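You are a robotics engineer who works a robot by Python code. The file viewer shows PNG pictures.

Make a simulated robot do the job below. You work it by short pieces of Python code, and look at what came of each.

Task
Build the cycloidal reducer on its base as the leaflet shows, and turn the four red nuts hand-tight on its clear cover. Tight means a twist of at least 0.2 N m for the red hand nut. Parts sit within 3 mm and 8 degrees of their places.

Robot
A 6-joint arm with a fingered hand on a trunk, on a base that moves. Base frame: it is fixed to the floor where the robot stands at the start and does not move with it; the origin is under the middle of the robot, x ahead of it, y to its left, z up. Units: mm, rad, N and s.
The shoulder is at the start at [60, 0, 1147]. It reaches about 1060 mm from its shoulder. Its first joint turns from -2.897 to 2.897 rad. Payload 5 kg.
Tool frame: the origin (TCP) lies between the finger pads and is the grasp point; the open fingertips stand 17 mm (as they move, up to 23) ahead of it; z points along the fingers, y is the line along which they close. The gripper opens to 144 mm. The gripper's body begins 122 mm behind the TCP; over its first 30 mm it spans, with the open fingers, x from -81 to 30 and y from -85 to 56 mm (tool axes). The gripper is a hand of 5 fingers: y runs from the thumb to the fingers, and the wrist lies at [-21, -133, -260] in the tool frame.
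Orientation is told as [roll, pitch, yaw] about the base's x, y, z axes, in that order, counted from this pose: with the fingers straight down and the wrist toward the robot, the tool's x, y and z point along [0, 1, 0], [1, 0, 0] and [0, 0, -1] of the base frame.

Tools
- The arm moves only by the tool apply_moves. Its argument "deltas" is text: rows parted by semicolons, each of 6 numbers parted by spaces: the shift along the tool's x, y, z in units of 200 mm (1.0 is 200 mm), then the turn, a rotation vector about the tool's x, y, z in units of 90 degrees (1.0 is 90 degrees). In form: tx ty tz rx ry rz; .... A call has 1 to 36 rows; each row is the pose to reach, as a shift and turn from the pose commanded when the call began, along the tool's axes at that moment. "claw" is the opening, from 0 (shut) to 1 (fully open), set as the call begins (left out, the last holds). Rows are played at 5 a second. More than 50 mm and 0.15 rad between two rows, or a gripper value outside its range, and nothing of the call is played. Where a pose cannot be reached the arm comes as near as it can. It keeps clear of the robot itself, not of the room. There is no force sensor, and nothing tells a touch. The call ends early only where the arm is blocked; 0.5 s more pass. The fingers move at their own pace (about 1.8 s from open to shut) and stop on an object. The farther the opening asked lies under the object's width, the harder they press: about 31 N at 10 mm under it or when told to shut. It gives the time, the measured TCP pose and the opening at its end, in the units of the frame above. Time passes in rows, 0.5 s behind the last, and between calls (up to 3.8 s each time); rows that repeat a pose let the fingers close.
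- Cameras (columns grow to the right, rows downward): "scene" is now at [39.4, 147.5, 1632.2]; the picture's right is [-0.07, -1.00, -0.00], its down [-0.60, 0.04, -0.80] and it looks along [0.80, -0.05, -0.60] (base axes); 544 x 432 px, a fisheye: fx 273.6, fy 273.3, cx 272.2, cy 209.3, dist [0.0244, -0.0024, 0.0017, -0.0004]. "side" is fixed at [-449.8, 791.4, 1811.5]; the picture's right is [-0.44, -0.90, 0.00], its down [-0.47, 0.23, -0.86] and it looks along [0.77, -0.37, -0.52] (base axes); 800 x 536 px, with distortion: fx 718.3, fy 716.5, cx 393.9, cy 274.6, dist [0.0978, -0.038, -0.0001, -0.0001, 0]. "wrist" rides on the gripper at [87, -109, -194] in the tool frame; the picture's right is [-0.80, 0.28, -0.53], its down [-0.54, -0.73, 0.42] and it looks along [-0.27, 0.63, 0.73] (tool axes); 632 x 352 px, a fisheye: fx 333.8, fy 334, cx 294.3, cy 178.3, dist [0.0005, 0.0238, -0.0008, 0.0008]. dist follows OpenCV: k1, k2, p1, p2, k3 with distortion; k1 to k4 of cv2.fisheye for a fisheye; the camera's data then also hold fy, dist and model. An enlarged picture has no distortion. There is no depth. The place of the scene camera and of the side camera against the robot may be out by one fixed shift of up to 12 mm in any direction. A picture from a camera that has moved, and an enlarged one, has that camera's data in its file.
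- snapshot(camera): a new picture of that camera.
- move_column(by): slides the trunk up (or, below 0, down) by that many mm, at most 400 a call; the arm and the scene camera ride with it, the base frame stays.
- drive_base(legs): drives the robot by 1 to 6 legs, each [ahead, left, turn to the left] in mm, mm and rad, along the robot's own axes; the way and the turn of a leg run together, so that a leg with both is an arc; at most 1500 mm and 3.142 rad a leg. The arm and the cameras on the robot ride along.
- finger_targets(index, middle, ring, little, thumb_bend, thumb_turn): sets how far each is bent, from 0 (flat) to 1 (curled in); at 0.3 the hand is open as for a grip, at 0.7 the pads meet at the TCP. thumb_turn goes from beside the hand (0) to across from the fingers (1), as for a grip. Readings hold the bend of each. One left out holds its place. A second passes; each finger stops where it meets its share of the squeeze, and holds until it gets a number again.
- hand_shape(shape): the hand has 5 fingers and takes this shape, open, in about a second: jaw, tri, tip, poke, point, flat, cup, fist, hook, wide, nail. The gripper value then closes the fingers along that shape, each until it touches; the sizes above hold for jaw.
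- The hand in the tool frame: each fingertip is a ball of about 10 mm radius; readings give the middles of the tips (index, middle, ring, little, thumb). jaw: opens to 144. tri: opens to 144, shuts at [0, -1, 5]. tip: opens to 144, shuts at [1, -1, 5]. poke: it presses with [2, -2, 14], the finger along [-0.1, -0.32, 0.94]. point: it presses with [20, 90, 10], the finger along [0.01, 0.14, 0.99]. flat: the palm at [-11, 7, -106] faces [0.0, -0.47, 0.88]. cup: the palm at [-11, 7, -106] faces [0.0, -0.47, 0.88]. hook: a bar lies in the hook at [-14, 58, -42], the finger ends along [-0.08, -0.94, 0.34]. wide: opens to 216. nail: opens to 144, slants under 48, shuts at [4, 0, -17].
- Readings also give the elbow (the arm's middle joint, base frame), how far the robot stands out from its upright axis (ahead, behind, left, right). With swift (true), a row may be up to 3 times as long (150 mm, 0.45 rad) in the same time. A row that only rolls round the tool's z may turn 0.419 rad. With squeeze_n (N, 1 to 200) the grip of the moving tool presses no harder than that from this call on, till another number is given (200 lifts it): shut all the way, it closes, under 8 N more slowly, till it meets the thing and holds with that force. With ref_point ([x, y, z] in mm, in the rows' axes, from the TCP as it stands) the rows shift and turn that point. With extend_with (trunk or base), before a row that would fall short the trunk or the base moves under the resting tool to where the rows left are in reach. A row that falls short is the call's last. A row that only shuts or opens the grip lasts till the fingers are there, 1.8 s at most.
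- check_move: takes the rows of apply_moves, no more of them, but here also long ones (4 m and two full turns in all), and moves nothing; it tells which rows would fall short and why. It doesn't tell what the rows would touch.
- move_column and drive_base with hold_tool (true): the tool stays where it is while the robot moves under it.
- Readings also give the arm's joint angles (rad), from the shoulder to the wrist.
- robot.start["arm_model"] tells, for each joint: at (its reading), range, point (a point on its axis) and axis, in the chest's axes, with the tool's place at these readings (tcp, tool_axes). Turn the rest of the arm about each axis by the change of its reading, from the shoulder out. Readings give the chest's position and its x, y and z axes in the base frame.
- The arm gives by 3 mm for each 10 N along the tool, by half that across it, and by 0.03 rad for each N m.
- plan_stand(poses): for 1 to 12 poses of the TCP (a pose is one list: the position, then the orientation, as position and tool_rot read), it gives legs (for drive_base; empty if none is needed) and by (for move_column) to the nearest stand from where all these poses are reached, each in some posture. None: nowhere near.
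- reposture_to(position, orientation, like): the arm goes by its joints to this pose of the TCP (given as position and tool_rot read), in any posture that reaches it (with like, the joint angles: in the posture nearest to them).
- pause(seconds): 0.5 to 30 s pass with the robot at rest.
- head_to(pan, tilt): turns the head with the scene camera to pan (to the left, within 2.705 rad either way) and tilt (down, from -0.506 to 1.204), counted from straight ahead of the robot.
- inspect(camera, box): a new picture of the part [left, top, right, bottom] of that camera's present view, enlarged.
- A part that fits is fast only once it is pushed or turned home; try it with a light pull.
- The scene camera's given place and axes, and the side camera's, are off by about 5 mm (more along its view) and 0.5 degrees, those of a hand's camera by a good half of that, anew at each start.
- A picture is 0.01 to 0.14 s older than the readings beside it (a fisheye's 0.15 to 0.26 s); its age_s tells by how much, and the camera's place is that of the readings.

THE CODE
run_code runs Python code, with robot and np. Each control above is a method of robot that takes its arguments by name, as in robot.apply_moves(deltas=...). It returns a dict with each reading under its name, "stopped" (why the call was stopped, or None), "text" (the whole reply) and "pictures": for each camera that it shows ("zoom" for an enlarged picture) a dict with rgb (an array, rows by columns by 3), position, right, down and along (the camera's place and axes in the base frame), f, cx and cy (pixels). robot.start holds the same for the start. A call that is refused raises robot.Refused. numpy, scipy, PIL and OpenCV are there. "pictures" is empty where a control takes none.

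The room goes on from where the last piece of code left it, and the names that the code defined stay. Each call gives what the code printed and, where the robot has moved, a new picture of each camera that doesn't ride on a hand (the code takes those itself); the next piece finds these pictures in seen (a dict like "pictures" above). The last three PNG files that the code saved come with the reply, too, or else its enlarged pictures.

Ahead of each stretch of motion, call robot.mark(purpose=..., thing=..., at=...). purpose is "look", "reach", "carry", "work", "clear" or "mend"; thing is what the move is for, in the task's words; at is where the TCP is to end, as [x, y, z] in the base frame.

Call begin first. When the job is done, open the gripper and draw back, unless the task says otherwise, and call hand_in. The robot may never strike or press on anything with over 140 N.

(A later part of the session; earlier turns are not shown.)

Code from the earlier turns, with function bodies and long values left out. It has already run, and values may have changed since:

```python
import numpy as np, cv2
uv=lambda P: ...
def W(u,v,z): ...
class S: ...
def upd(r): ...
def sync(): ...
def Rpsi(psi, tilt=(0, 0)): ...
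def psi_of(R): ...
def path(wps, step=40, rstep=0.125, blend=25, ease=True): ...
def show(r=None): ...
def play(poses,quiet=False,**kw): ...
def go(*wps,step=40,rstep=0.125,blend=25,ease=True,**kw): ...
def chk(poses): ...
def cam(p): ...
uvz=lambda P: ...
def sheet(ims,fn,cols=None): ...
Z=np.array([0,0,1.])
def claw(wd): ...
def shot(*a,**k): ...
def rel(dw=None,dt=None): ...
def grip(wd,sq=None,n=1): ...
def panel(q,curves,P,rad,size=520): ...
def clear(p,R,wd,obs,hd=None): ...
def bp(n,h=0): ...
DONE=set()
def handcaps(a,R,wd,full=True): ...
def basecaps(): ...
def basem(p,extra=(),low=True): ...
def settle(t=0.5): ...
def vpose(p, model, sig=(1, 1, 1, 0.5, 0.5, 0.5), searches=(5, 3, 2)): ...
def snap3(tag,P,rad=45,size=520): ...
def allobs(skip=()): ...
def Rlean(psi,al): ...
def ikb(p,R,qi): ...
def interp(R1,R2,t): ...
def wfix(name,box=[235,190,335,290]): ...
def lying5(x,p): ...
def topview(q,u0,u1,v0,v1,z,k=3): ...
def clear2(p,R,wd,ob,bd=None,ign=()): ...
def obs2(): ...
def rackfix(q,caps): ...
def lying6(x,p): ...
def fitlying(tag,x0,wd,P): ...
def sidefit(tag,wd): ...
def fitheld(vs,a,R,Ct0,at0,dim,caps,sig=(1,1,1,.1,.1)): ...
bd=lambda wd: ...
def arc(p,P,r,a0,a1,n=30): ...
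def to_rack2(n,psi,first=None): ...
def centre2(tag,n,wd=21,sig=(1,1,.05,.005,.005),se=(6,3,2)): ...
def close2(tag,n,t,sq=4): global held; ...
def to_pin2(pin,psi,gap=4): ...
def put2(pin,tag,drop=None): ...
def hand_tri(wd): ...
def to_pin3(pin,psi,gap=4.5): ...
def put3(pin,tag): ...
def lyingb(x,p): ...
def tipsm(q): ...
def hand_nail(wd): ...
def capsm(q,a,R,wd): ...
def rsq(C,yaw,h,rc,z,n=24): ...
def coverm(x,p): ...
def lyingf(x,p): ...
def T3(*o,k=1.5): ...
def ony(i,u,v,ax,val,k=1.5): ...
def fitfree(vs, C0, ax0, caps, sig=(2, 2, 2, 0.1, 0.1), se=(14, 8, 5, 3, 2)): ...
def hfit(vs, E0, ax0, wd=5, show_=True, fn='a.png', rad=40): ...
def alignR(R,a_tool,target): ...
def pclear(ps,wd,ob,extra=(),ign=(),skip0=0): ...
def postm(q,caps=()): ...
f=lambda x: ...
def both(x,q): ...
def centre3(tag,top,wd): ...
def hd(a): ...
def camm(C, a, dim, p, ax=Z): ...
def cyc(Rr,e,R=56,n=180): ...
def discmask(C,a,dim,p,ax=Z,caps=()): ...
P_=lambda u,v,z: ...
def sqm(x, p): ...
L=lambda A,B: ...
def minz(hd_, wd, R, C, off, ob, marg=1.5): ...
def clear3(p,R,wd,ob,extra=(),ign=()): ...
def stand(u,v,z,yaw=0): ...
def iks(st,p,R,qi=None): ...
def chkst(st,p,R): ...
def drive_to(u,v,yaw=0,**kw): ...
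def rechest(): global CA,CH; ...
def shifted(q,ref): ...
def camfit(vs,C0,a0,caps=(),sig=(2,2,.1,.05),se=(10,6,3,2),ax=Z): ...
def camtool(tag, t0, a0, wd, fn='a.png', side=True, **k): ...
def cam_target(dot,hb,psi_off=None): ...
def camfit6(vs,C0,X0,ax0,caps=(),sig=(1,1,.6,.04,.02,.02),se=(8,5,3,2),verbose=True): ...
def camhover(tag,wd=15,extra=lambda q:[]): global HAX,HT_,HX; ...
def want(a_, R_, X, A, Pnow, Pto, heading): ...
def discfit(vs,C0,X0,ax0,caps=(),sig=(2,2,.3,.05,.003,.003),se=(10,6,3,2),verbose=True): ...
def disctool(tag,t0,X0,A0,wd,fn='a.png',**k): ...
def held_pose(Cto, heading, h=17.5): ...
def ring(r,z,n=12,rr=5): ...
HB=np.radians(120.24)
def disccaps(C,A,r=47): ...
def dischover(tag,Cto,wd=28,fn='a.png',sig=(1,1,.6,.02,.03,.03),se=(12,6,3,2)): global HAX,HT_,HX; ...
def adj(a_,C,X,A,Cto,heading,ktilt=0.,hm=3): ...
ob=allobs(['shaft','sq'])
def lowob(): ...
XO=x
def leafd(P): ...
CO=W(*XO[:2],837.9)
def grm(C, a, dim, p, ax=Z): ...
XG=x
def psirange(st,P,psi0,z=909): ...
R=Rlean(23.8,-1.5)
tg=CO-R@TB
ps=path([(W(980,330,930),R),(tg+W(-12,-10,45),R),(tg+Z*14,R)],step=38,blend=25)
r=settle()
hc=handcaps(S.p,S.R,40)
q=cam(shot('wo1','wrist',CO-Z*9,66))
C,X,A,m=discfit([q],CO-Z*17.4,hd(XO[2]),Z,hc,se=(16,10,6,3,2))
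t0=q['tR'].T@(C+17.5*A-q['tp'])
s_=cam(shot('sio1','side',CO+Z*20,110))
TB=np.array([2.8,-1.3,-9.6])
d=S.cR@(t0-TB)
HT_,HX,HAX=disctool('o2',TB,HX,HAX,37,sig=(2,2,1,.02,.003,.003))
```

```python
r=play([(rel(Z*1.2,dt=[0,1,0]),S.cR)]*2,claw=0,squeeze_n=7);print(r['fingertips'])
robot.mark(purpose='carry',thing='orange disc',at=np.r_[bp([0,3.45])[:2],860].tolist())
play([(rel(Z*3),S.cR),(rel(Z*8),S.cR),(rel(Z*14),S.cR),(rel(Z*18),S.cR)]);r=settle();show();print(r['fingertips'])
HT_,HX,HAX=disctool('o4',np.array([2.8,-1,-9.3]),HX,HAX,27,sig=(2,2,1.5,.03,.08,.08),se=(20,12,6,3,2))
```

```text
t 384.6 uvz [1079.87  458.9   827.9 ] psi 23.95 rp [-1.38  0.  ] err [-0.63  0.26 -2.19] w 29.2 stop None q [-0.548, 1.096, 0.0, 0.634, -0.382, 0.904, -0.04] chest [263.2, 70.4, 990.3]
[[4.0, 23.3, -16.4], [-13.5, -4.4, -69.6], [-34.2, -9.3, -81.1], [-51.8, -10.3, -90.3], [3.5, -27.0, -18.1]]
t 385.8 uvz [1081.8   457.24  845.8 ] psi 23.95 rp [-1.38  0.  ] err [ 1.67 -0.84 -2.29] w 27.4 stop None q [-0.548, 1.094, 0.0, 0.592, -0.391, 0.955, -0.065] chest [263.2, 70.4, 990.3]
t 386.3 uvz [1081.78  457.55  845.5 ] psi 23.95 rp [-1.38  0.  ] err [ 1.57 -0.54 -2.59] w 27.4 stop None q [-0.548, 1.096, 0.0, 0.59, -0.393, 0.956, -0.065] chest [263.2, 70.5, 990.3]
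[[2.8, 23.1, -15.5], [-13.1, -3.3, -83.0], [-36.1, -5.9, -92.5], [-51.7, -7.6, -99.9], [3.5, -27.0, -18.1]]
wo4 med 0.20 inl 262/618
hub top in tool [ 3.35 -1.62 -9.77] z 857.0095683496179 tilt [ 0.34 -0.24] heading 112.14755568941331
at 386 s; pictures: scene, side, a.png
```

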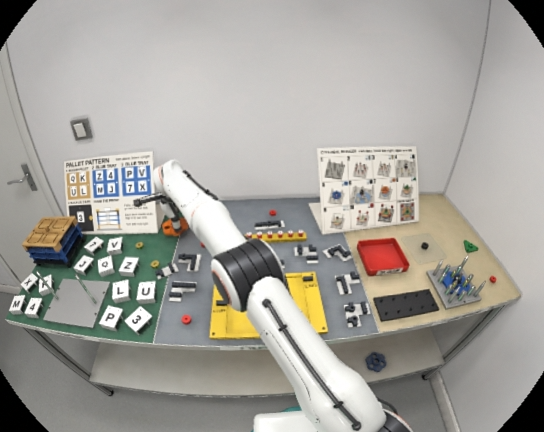

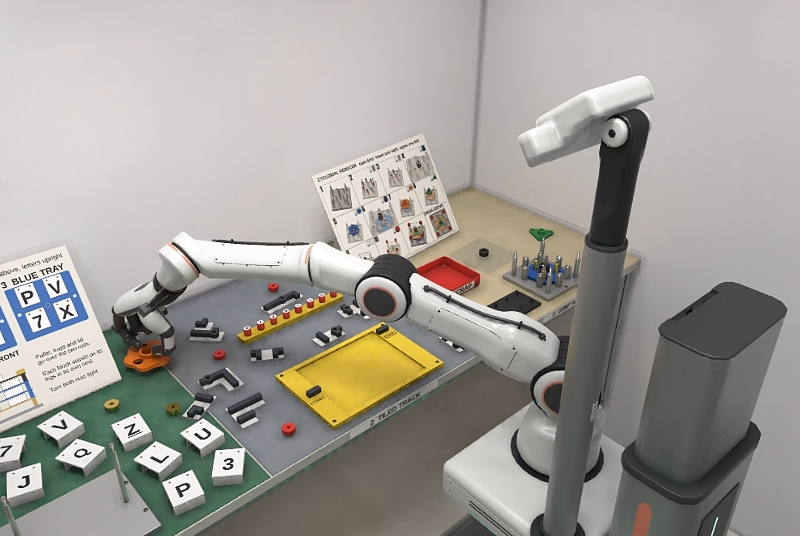

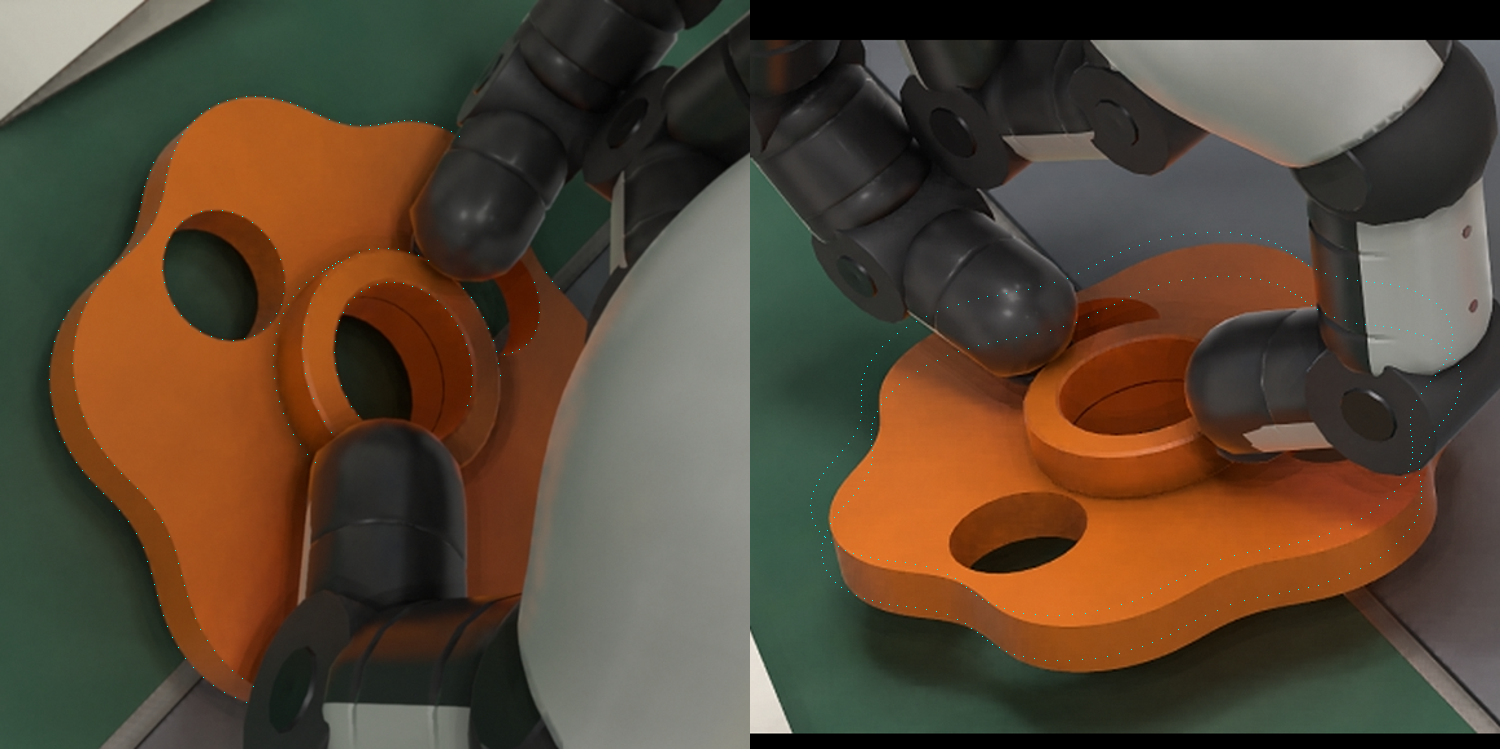

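```python
B1=bp([0,3.45],17.8)
ref=vpose(shot('sio5','side',bp('shaft',30),100),lambda q:basem(q));ref2=vpose(shot('sco5','scene',bp('shaft',30),90),lambda q:basem(q),searches=(14,8,5,3,2));print(ref['shift'],ref2['shift'])
C,X,A,m=camfit6([shifted(shot('sio5z','side',bp('shaft',30),50),ref),shifted(shot('sco5z','scene',bp('shaft',30),40),ref2)],bp([0,3.42],36.2),hd(np.radians(90.3)),Z,list(basecaps().values()),se=(5,3,2));print('upper cam',uvz(C)-uvz(bp([0,3.42],36.2)),np.degrees(np.arctan2(*uv(X)[::-1])))
tg,R=held_pose(bp([0,3.45],48),HB)
ps=path([(W(1060,440,900),S.cR),(W(960,170,930),interp(S.cR,R,.3)),(np.r_[tg[:2],928],R),(tg,R)],step=33,blend=20)
ex=ring(47,13)+ring(30,13);o=lowob();o.update(allobs())
print(len(ps),psi_of(R),uvz(tg),pclear(ps[:-2],28,o,ex,ign=['bench']),[uvz(p_).round(0) for p_,_ in ps[-6:]]);chk(ps)
```

```text
[-0.24  0.08] [-0.11  0.49]
sio5z med 0.48 inl 105/184; sco5z med 0.46 inl 117/184
upper cam [ 0.33 -0.83 -0.82] 89.29429606465564
34 32.02789893460812 [ 735.32 -460.13  888.78] (np.float64(16.5), 'BLs', 30, 30, array([ 743., -438.,  928.])) [array([ 765., -376.,  928.]), array([ 754., -407.,  928.]), array([ 743., -438.,  928.]), array([ 736., -458.,  917.]), array([ 735., -460.,  897.]), array([ 735., -460.,  889.])]
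every row is in reach
fingertips at the last pose, as now bent (base frame): [[844.0, -232.0, 905.0], [836.0, -261.0, 972.0], [851.0, -278.0, 983.0], [861.0, -290.0, 991.0], [810.0, -269.0, 907.0]]
at 386 s; pictures: scene, side, 1272_zoom.png, 1274_zoom.png, 1276_zoom.png
```

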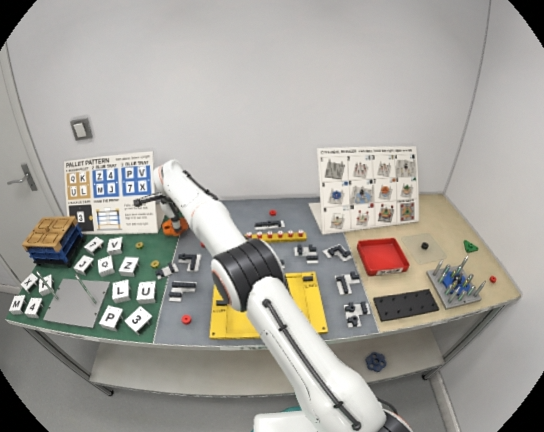

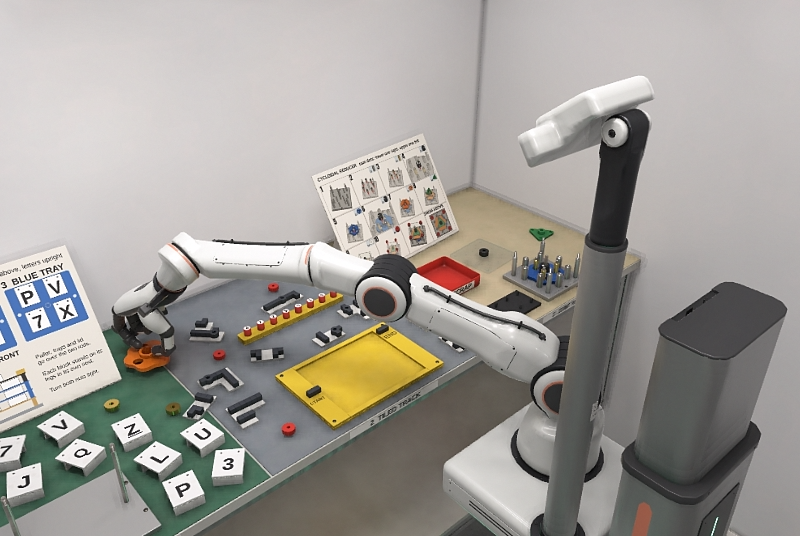

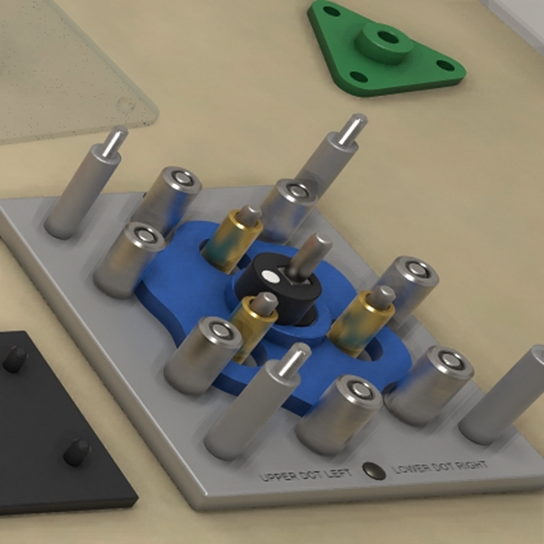

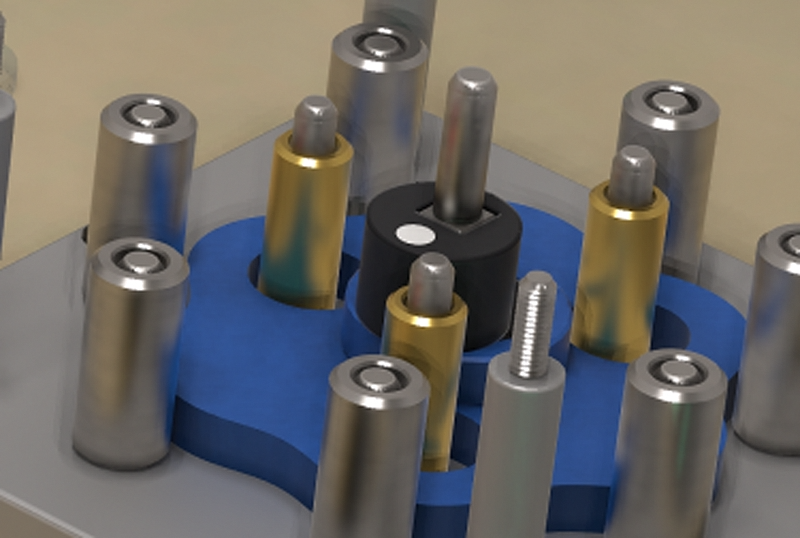

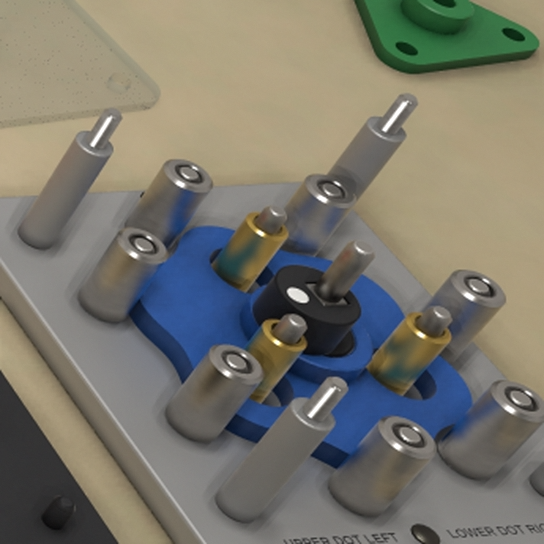

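```python
def path2(wps,down,step=36,blend=20,dstep=9,rstep=.125):
    # eased transit through wps, then a slow straight descent to down
    ps=path(wps,step=step,rstep=rstep,blend=blend);p0,R=ps[-1];n=int(np.ceil(np.linalg.norm(down-p0)/dstep))
    return ps+[(p0+(down-p0)*(1-np.cos(np.pi*(k+1.6)/(n+.6)))/2,R) for k in range(n)]
ps=path2([(W(1060,440,900),S.cR),(W(960,170,930),interp(S.cR,R,.3)),(W(745,-425,928),R),(np.r_[tg[:2],921],R)],tg,step=36,dstep=8)
print(len(ps),[uvz(p_).round(0) for p_,_ in ps[-8:]],pclear(ps[:-4],28,o,ex,ign=['bench']))
play(ps,quiet=True);r=settle();show();print(r['fingertips'])
a_,R_,C,X,A=dischover('o6',B1)
```

```text
35 [array([ 744., -429.,  927.]), array([ 738., -452.,  923.]), array([ 735., -460.,  921.]), array([ 735., -460.,  915.]), array([ 735., -460.,  907.]), array([ 735., -460.,  898.]), array([ 735., -460.,  891.]), array([ 735., -460.,  889.])] (np.float64(15.1), 'BLs', 30, 27, array([ 744., -429.,  927.]))
t 394.9 uvz [ 735.86 -460.7   889.1 ] psi 32.14 rp [-1.95 -0.46] err [ 0.66 -0.41  0.32] w 27.0 stop None q [1.073, 0.56, 0.0, 1.4, 0.25, 1.513, -2.323] chest [262.4, 68.0, 990.0]
[[2.8, 23.1, -15.5], [-13.1, -3.3, -83.0], [-36.1, -5.9, -92.5], [-51.7, -7.6, -99.9], [3.5, -27.0, -18.1]]
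wo6 med 0.33 inl 185/224
true [ 736.84 -460.26  889.63] true-cmd [ 1.52 -0.13  0.85  2.79 -5.83  3.39] read-cmd [ 0.53 -0.57  0.32] camread-cmd [ 1.05 -0.98  1.19]
wzo6 med 0.49 inl 240/618; sio6 med 0.29 inl 366/618; sco6 med 0.34 inl 362/618
top in tool [ 3.23 -1.1  -8.58] tilt [ 0.69 -1.55] heading 119.85364977551917 underside - place [ 1.78  0.47 29.86] shifts [-0.37 -0.03] [-0.09  0.4 ]
at 395 s; pictures: scene, side, a.png
```

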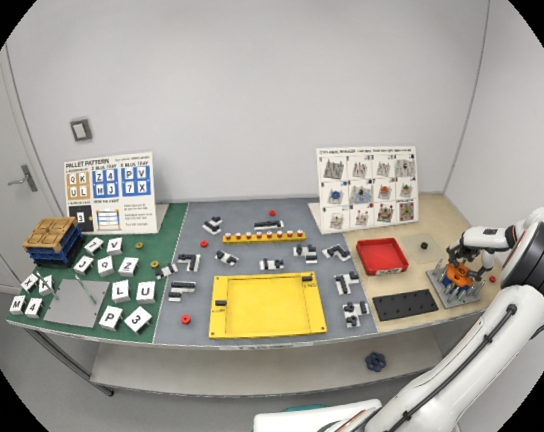

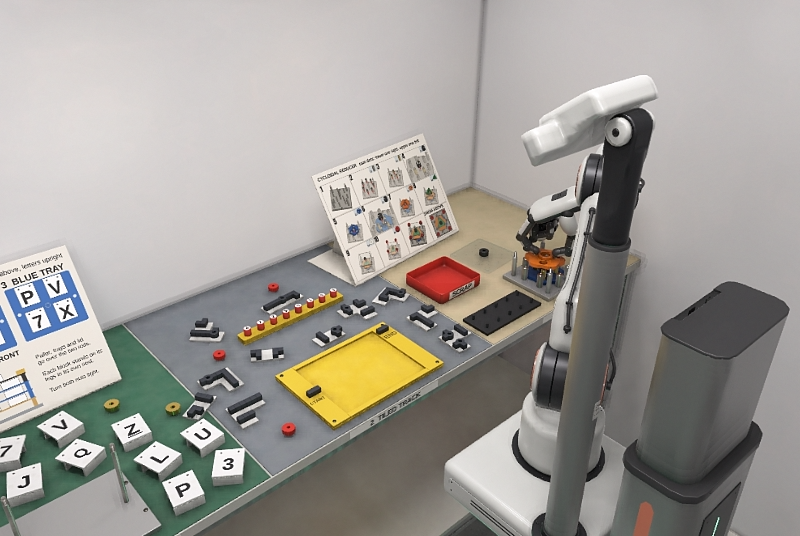

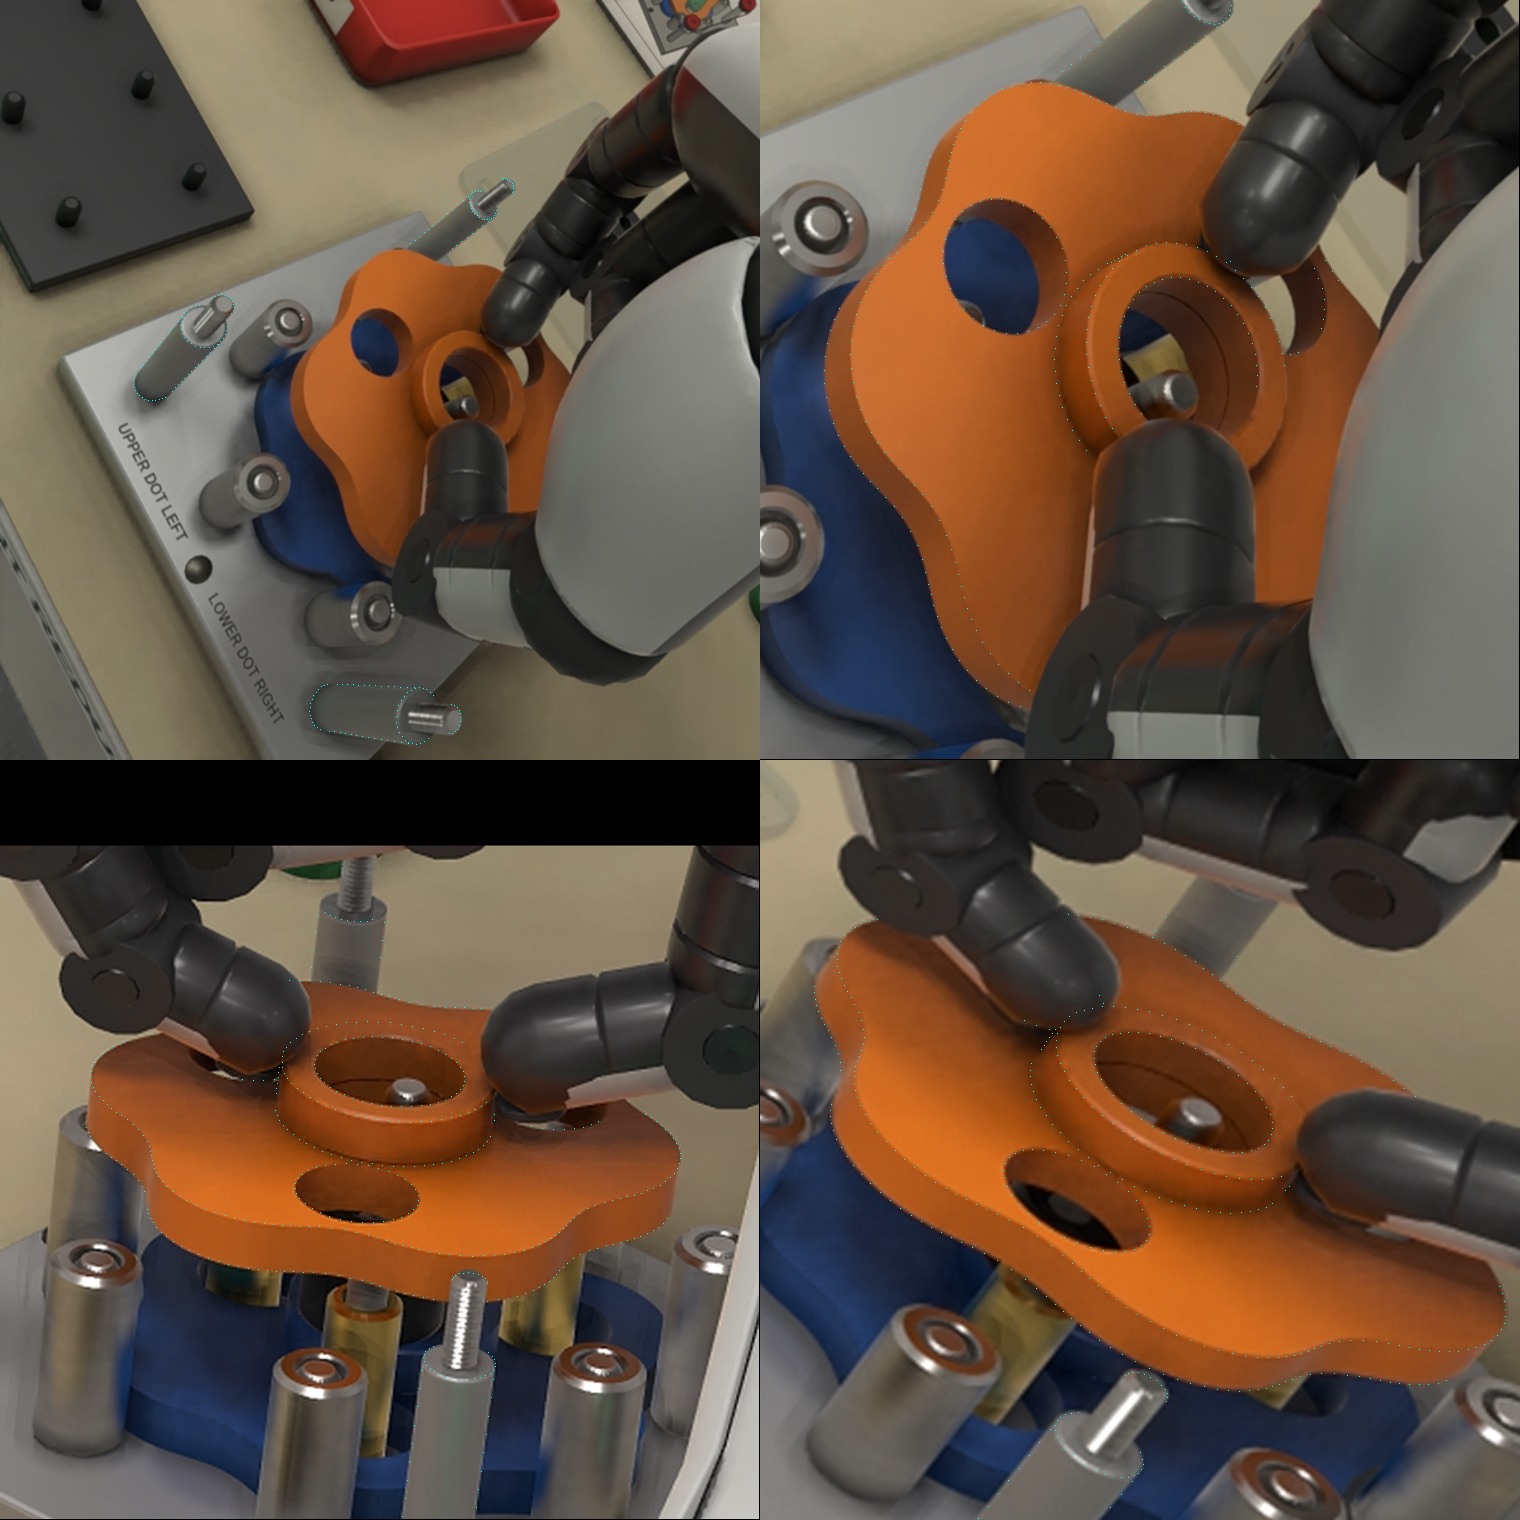

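```python
BT=bp([.1,3.15])
cp,cR=adj(a_,C,X,A,BT+Z*39,HB,.6)
play([(cp+Z*6,cR),(cp+Z*2.5,cR),(cp,cR)]);r=settle();show();print(r['fingertips'])
a_,R_,C,X,A=dischover('o7',BT,sig=(.8,.8,.6,.01,.015,.015),se=(8,5,3,2))
```

```text
t 395.7 uvz [ 732.71 -460.46  879.9 ] psi 32.60 rp [-2.64 -0.34] err [-0.91 -0.   -0.28] w 26.6 stop None q [1.077, 0.559, 0.0, 1.424, 0.265, 1.484, -2.347] chest [262.4, 68.0, 990.0]
t 396.2 uvz [ 732.65 -460.66  880.2 ] psi 32.60 rp [-2.75 -0.34] err [-0.91 -0.2   0.02] w 26.6 stop None q [1.077, 0.559, 0.0, 1.424, 0.265, 1.484, -2.347] chest [262.3, 68.0, 990.0]
[[2.8, 23.1, -15.5], [-13.1, -3.3, -83.0], [-36.1, -5.9, -92.5], [-51.7, -7.6, -99.9], [1.9, -27.0, -17.8]]
wo7 med 0.36 inl 194/224
true [ 734.96 -460.69  879.9 ] true-cmd [ 1.38  0.01 -0.28  3.78 -2.99  5.88] read-cmd [-0.93  0.04  0.02] camread-cmd [ 1.19 -0.38 -0.8 ]
wzo7 med 0.39 inl 263/618; sio7 med 0.26 inl 356/618; sco7 med 0.32 inl 361/618
top in tool [ 2.6  -1.26 -8.9 ] tilt [ 0.24 -0.45] heading 122.47860110990727 underside - place [ 0.07 -0.5  38.22] shifts [-0.37 -0.05] [-0.08  0.42]
at 396 s; pictures: scene, side, a.png
```

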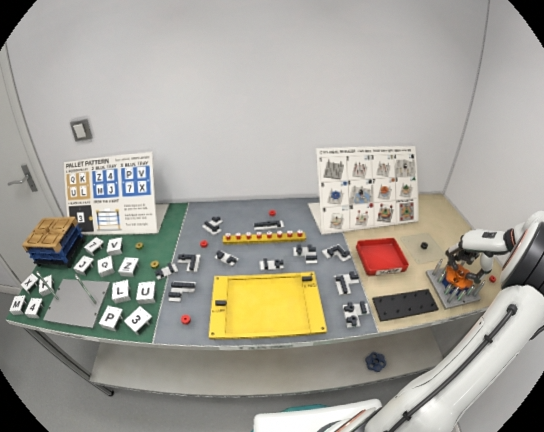

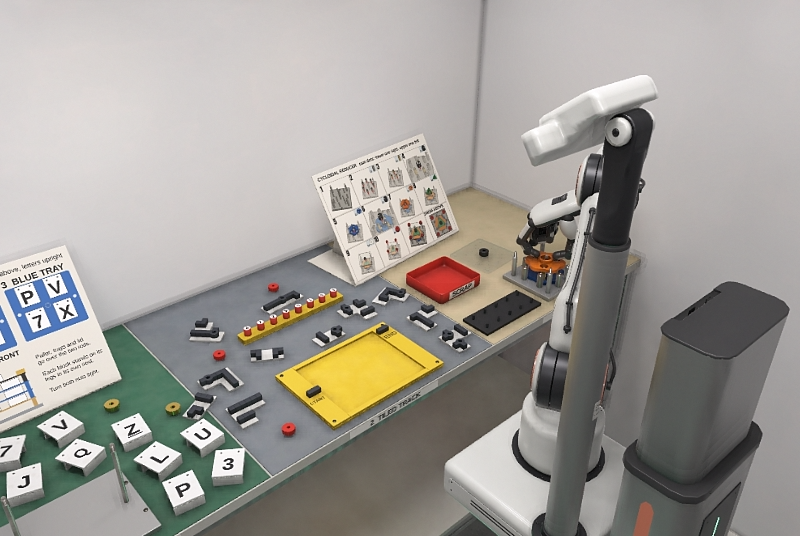

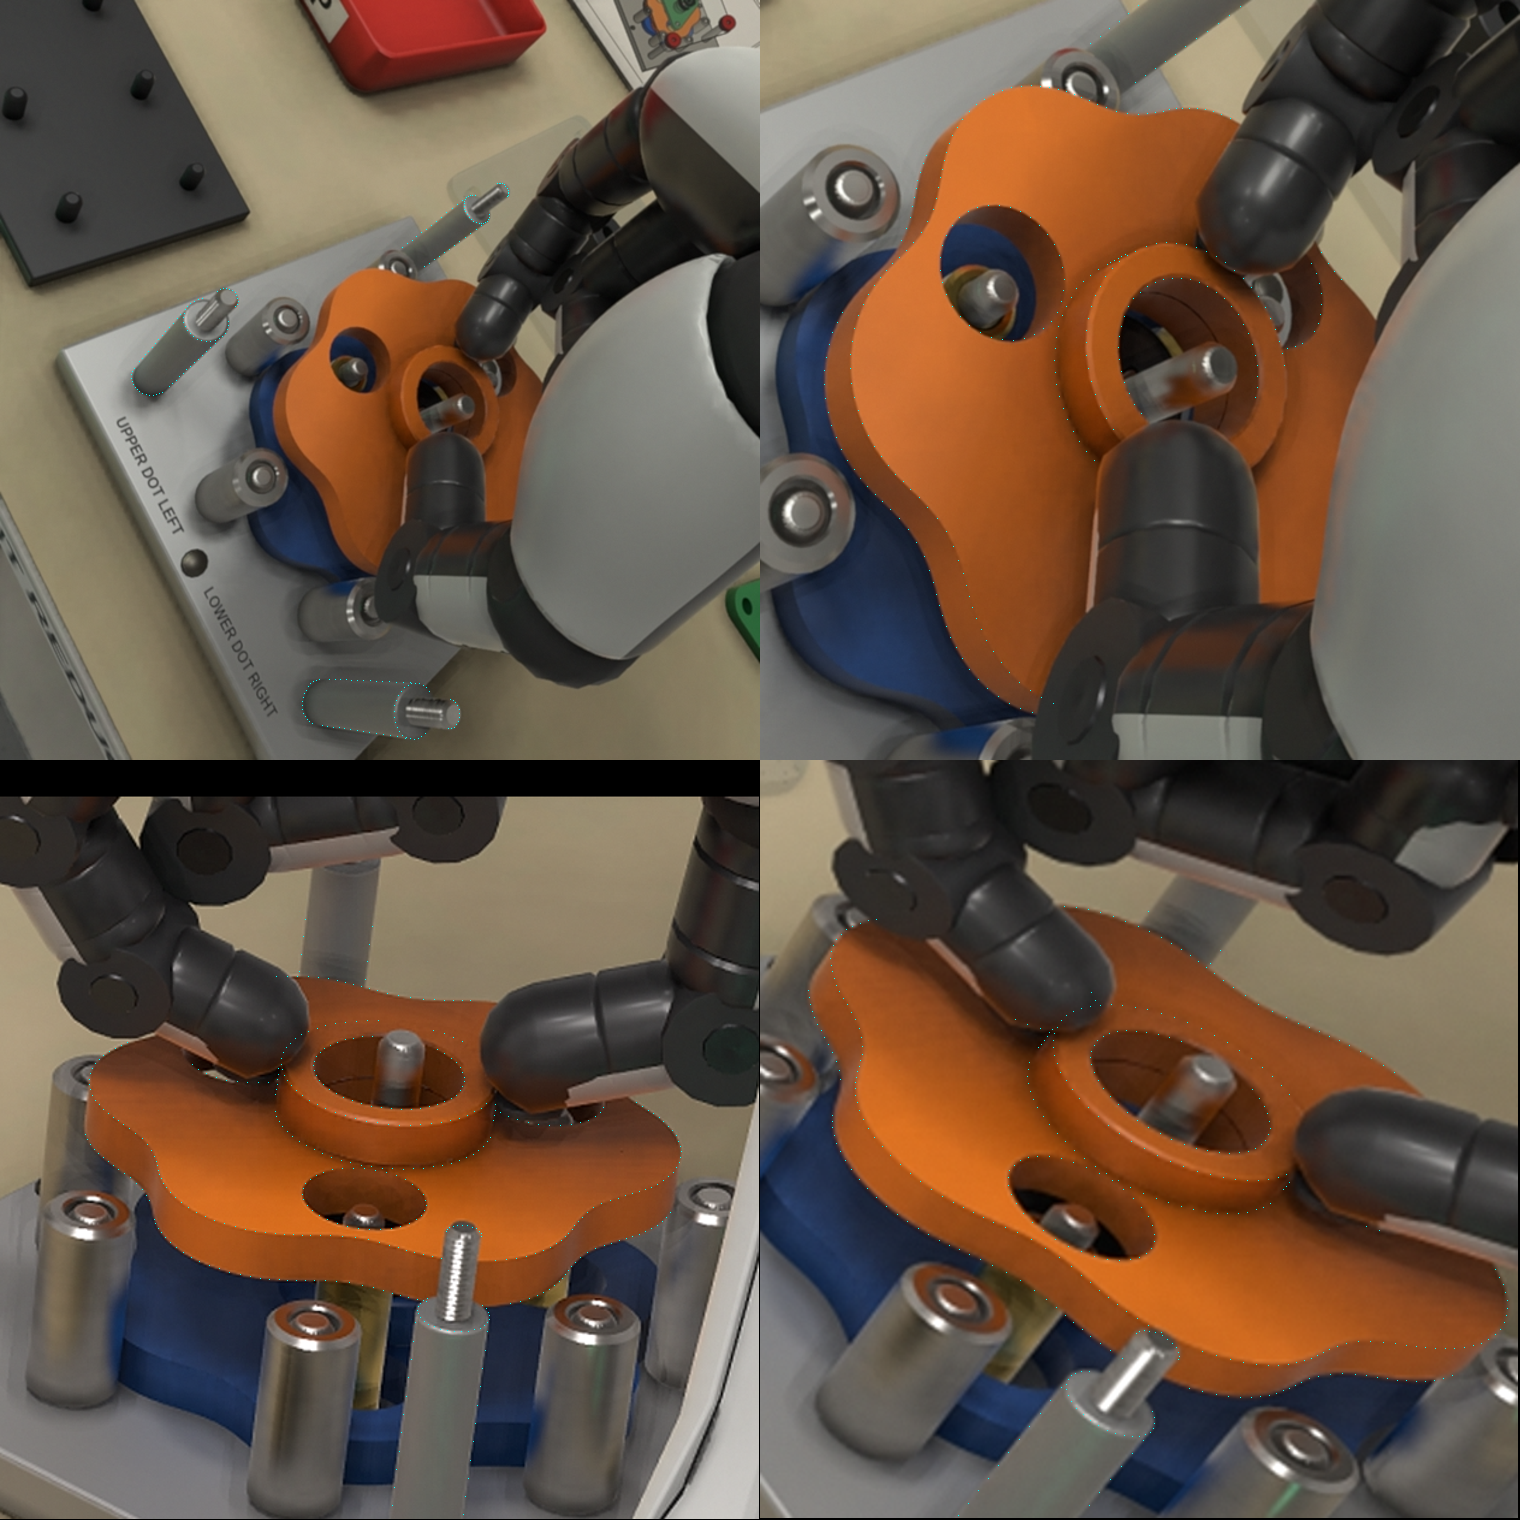

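```python
cp,cR=adj(a_,C,X,A,BT+Z*37.6,HB,0)
play([(cp,cR),(cp-Z*1.2,cR),(cp-Z*3,cR),(cp-Z*5.5,cR),(cp-Z*8,cR)]);r=settle();show();print(r['fingertips'])
a_,R_,C,X,A=dischover('o8',BT,sig=(.8,.8,1.5,.01,.03,.03),se=(14,8,5,3,2))
for dz in range(4,14,2): print(dz,clear(a_-Z*dz,R_,28,ob),clear(a_-Z*dz,R_,34,ob))
```

```text
t 397.7 uvz [ 734.19 -460.35  871.7 ] psi 30.25 rp [-2.58 -0.29] err [0.76 0.13 0.14] w 26.6 stop None q [1.077, 0.55, 0.0, 1.456, 0.297, 1.431, -2.309] chest [262.3, 68.0, 990.0]
t 398.2 uvz [ 734.14 -460.54  871.7 ] psi 30.25 rp [-2.58 -0.29] err [ 0.76 -0.07  0.14] w 26.6 stop None q [1.077, 0.552, 0.0, 1.456, 0.297, 1.431, -2.309] chest [262.3, 68.0, 990.0]
[[2.8, 23.1, -15.5], [-13.1, -3.3, -83.0], [-36.1, -5.9, -92.5], [-51.7, -7.6, -99.9], [1.9, -27.0, -17.8]]
wo8 med 0.47 inl 225/308
true [ 735.2  -460.64  872.06] true-cmd [ 1.78 -0.37  0.5   6.65  0.92  1.08] read-cmd [ 0.72 -0.26  0.14] camread-cmd [ 0.48 -0.17  0.09]
wzo8 med 0.38 inl 249/618; sio8 med 0.29 inl 316/618; sco8 med 0.51 inl 300/618
top in tool [ 2.6  -1.33 -9.15] tilt [ 1.45 -2.36] heading 119.9250079996611 underside - place [-0.02  0.18 30.66] shifts [-0.37  0.09] [-0.03  0.33]
4 (np.float64(3.6), 'I2', 3) (np.float64(3.4), 'I2', 3)
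6 (np.float64(2.6), 'I2', 3) (np.float64(2.4), 'I2', 3)
8 (np.float64(1.8), 'I2', 3) (np.float64(1.6), 'I2', 3)
10 (np.float64(1.2), 'I2', 3) (np.float64(1.1), 'I2', 3)
12 (np.float64(0.6), 'I2b', 3) (np.float64(0.3), 'I2b', 3)
at 398 s; pictures: scene, side, a.png
```

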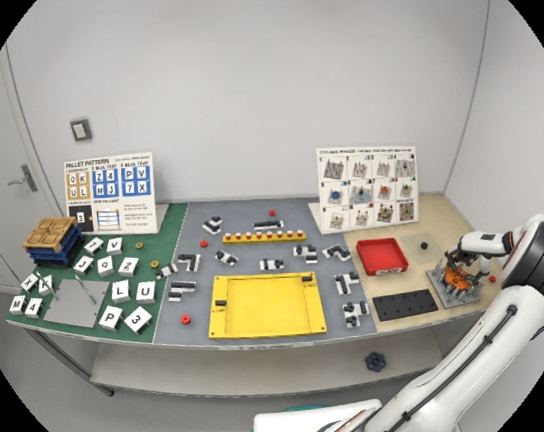

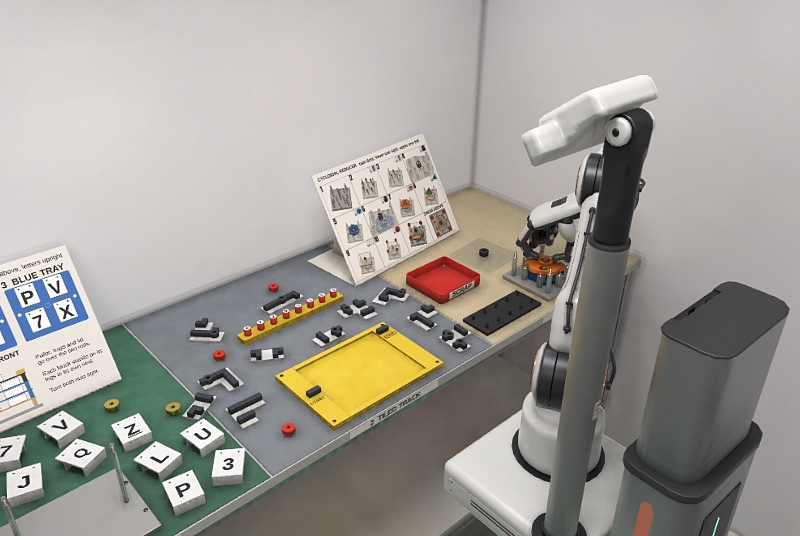

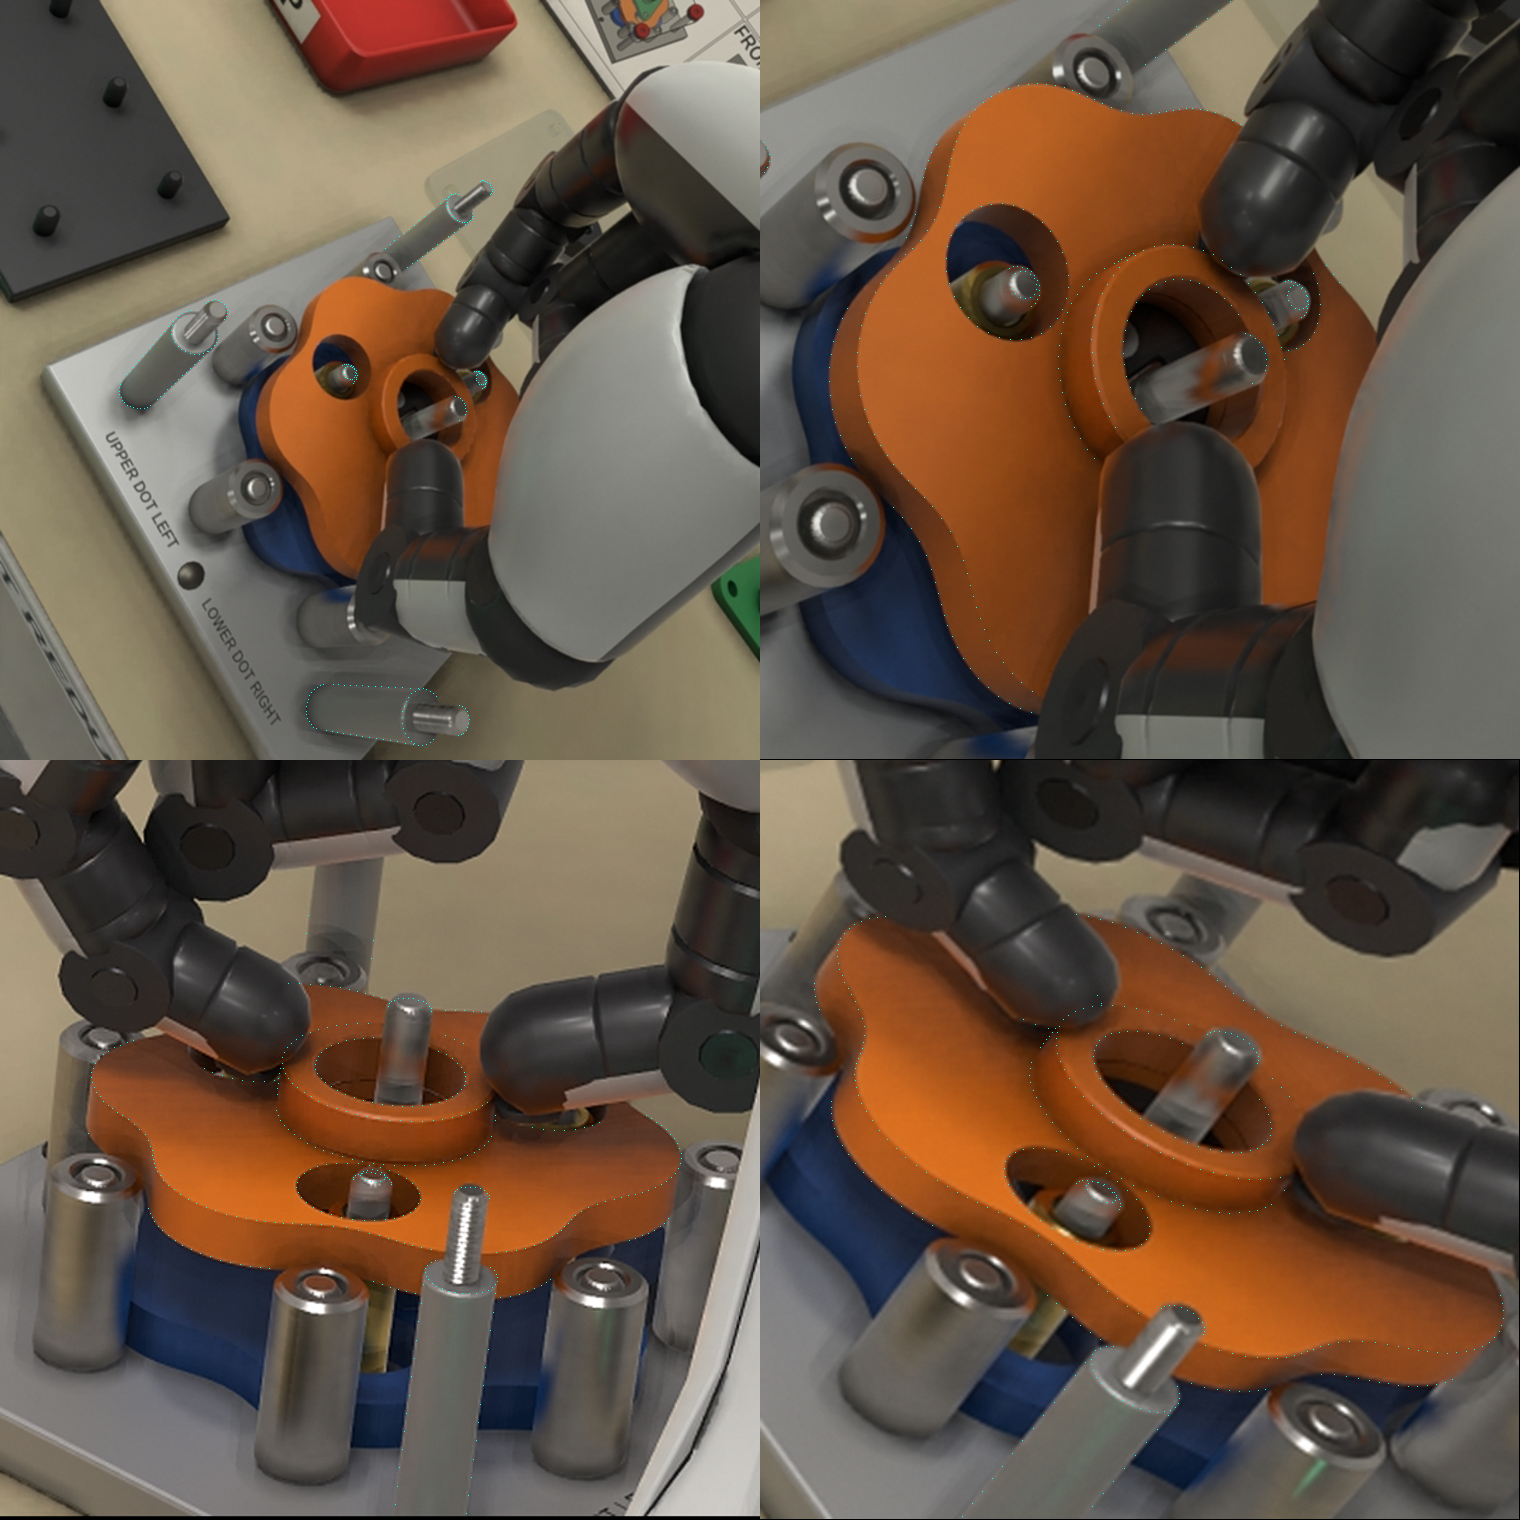

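```python
play([(rel(-Z*2.5),S.cR),(rel(-Z*5.5),S.cR),(rel(-Z*8.5),S.cR),(rel(-Z*10.5),S.cR)]);print(S.r['fingertips'])
robot.mark(purpose='clear',thing='orange disc',at=np.r_[S.cp[:2],920].tolist())
grip(36,200)
VN=snap3('o9',B1+Z*12,58,620)
hc=handcaps(S.p,S.R,36)
vs=[vpose(shot(c[:2]+'o9b',c,bp('shaft',35),rad),lambda q:basem(q,hc)) for c,rad in (('side',100),('scene',82))]
C,X,A,m=discfit(vs,B1,hd(HB),Z,list(basecaps().values())+hc,sig=(1,1,2.5,.02,.03,.03),se=(12,6,3,2));print('orange',uvz(C)-uvz(B1),uv(A)*57.3,np.degrees(np.arctan2(*uv(X)[::-1])))
```

```text
t 399.4 uvz [ 734.39 -461.13  861.6 ] psi 30.25 rp [-2.64 -0.29] err [ 1.16 -0.57  0.54] w 26.6 stop None q [1.077, 0.562, 0.0, 1.466, 0.309, 1.41, -2.316] chest [262.3, 68.0, 990.0]
[[2.8, 23.1, -15.5], [-13.1, -3.3, -83.0], [-36.1, -5.9, -92.5], [-51.7, -7.6, -99.9], [3.0, -27.0, -17.0]]
t 400.7 uvz [ 734.58 -461.18  862.1 ] psi 30.08 rp [-2.58 -0.4 ] err [ 1.36 -0.57  1.04] w 36.3 stop None q [1.077, 0.562, 0.0, 1.466, 0.309, 1.412, -2.316] chest [262.3, 68.0, 990.0]
[3.8, 28.8, -16.1] [2.8, -30.2, -18.2]
sio9b med 0.27 inl 253/618; sco9b med 0.27 inl 254/618
orange [ 0.36 -0.68 -0.93] [-0.05  0.08] 118.24766774815565
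at 401 s; pictures: scene, side, a.png
```

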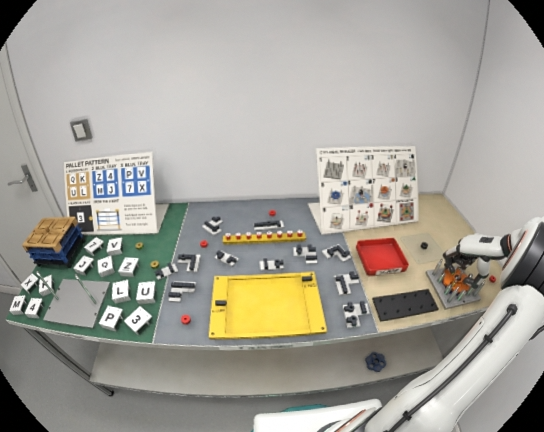

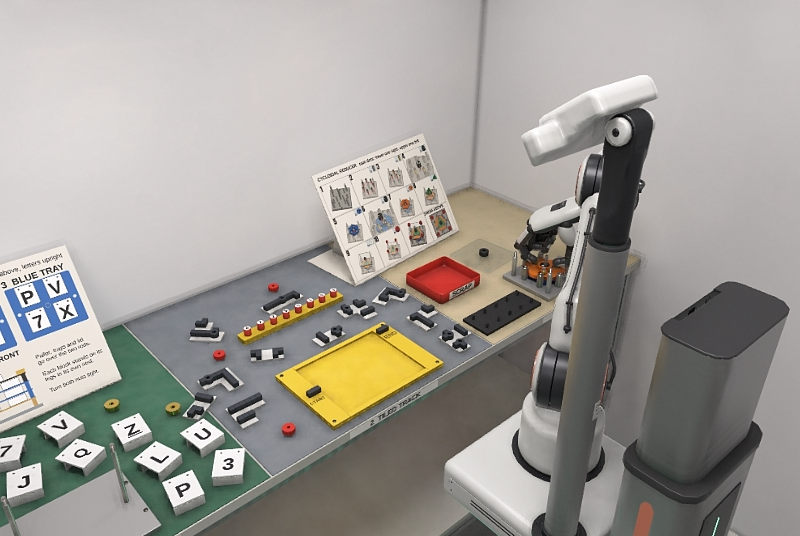

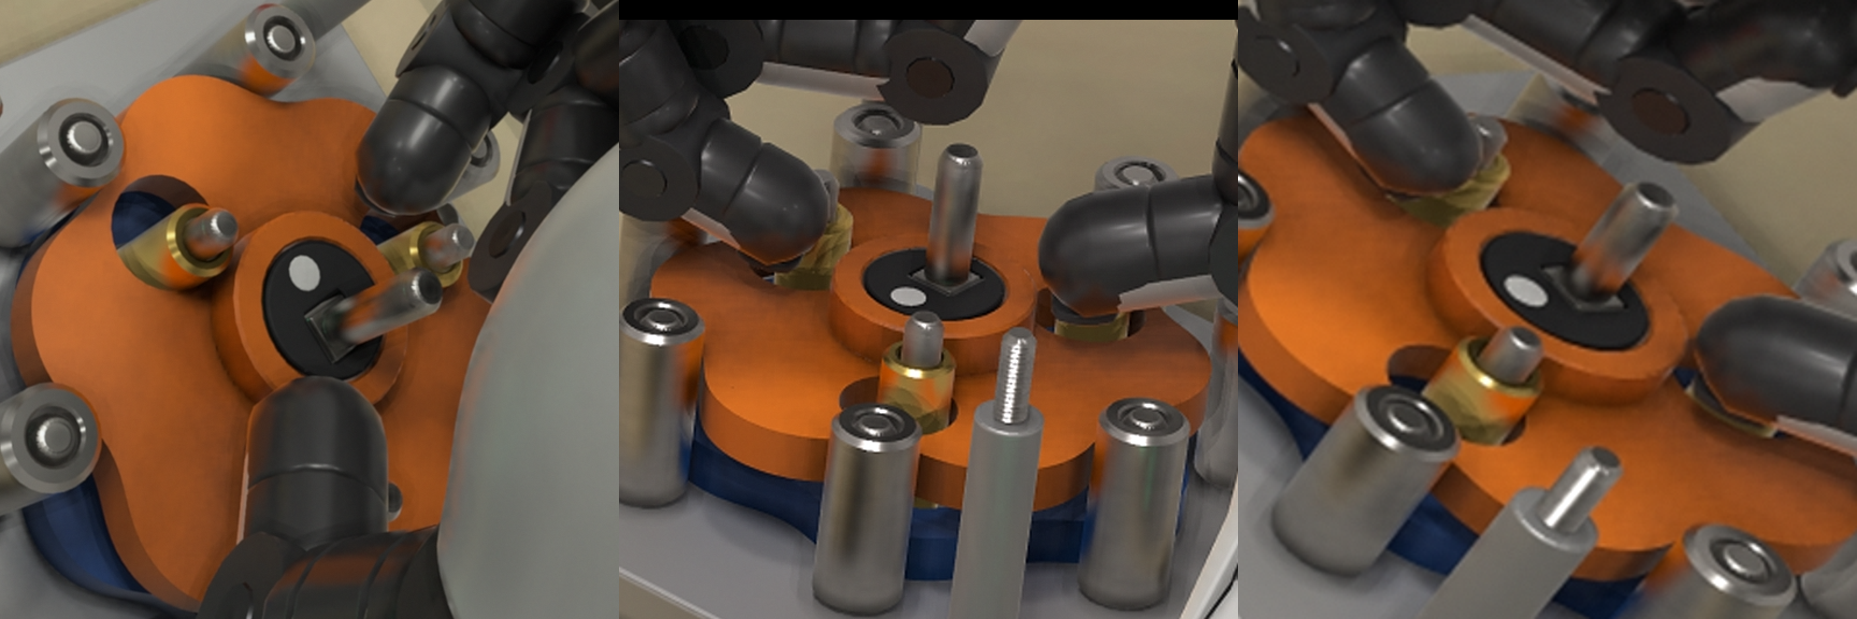

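```python
DONE.add('orange')
GD=np.array([9.0,29.9,5.9,15.9,10.95,4.15,3.45]);discm=grm;DD=GD;HH=15.9
CG=W(*XG[:2],820.5+HH);R=Rlean(-55,-1.5);TG=np.array([3.1,-2.2,-9.3]);tg=CG-R@TG
robot.mark(purpose='reach',thing='green triangle',at=tg.tolist())
ps=path2([(np.r_[S.cp[:2],922],S.cR),(W(830,-575,925),Rpsi(-30)),(tg+Z*45,R)],tg+Z*14,step=26,blend=15,dstep=12)
o=lowob();o.update(allobs());print(len(ps),pclear(ps,34,o,ign=['bench'],skip0=2));chk(ps)
play(ps,claw=claw(30),quiet=True);r=settle();show();print(r['fingertips'])
hc=handcaps(S.p,S.R,30);q=cam(shot('wg1','wrist',CG-Z*9,52))
C,X,A,m=discfit([q],CG-Z*HH,hd(XG[2]),Z,hc,se=(16,10,6,3,2));t0=q['tR'].T@(C+HH*A-q['tp']);print('hub top in tool',t0,'seen-known',uvz(C+HH*A)-uvz(CG),np.degrees(np.arctan2(*uv(X)[::-1])))
panel(q,m(q),CG-Z*9,50,700).save('a.png')
```

```text
20 (np.float64(4.0), 'wall', 17, 16, array([ 893., -657.,  872.]))
every row is in reach
fingertips at the last pose, as now bent (base frame): [[1060.0, -415.0, 858.0], [1025.0, -404.0, 910.0], [1007.0, -419.0, 925.0], [995.0, -431.0, 934.0], [1015.0, -378.0, 860.0]]
t 405.7 uvz [ 895.3  -657.97  841.3 ] psi -55.01 rp [-1.6  0. ] err [ 2.07 -0.19  0.12] w 29.8 stop None q [0.867, 1.002, 0.0, 0.771, -0.346, 0.85, -0.07] chest [262.9, 67.9, 990.0]
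[[2.2, 24.3, -15.8], [-12.0, -4.6, -66.5], [-35.2, -9.8, -79.7], [-51.1, -10.0, -87.8], [2.3, -27.2, -18.1]]
wg1 med 0.63 inl 152/396
hub top in tool [ 2.26 -4.83  5.4 ] seen-known [ 0.09  0.97 -0.05] 5.580327458948549
at 406 s; pictures: scene, side, a.png
```

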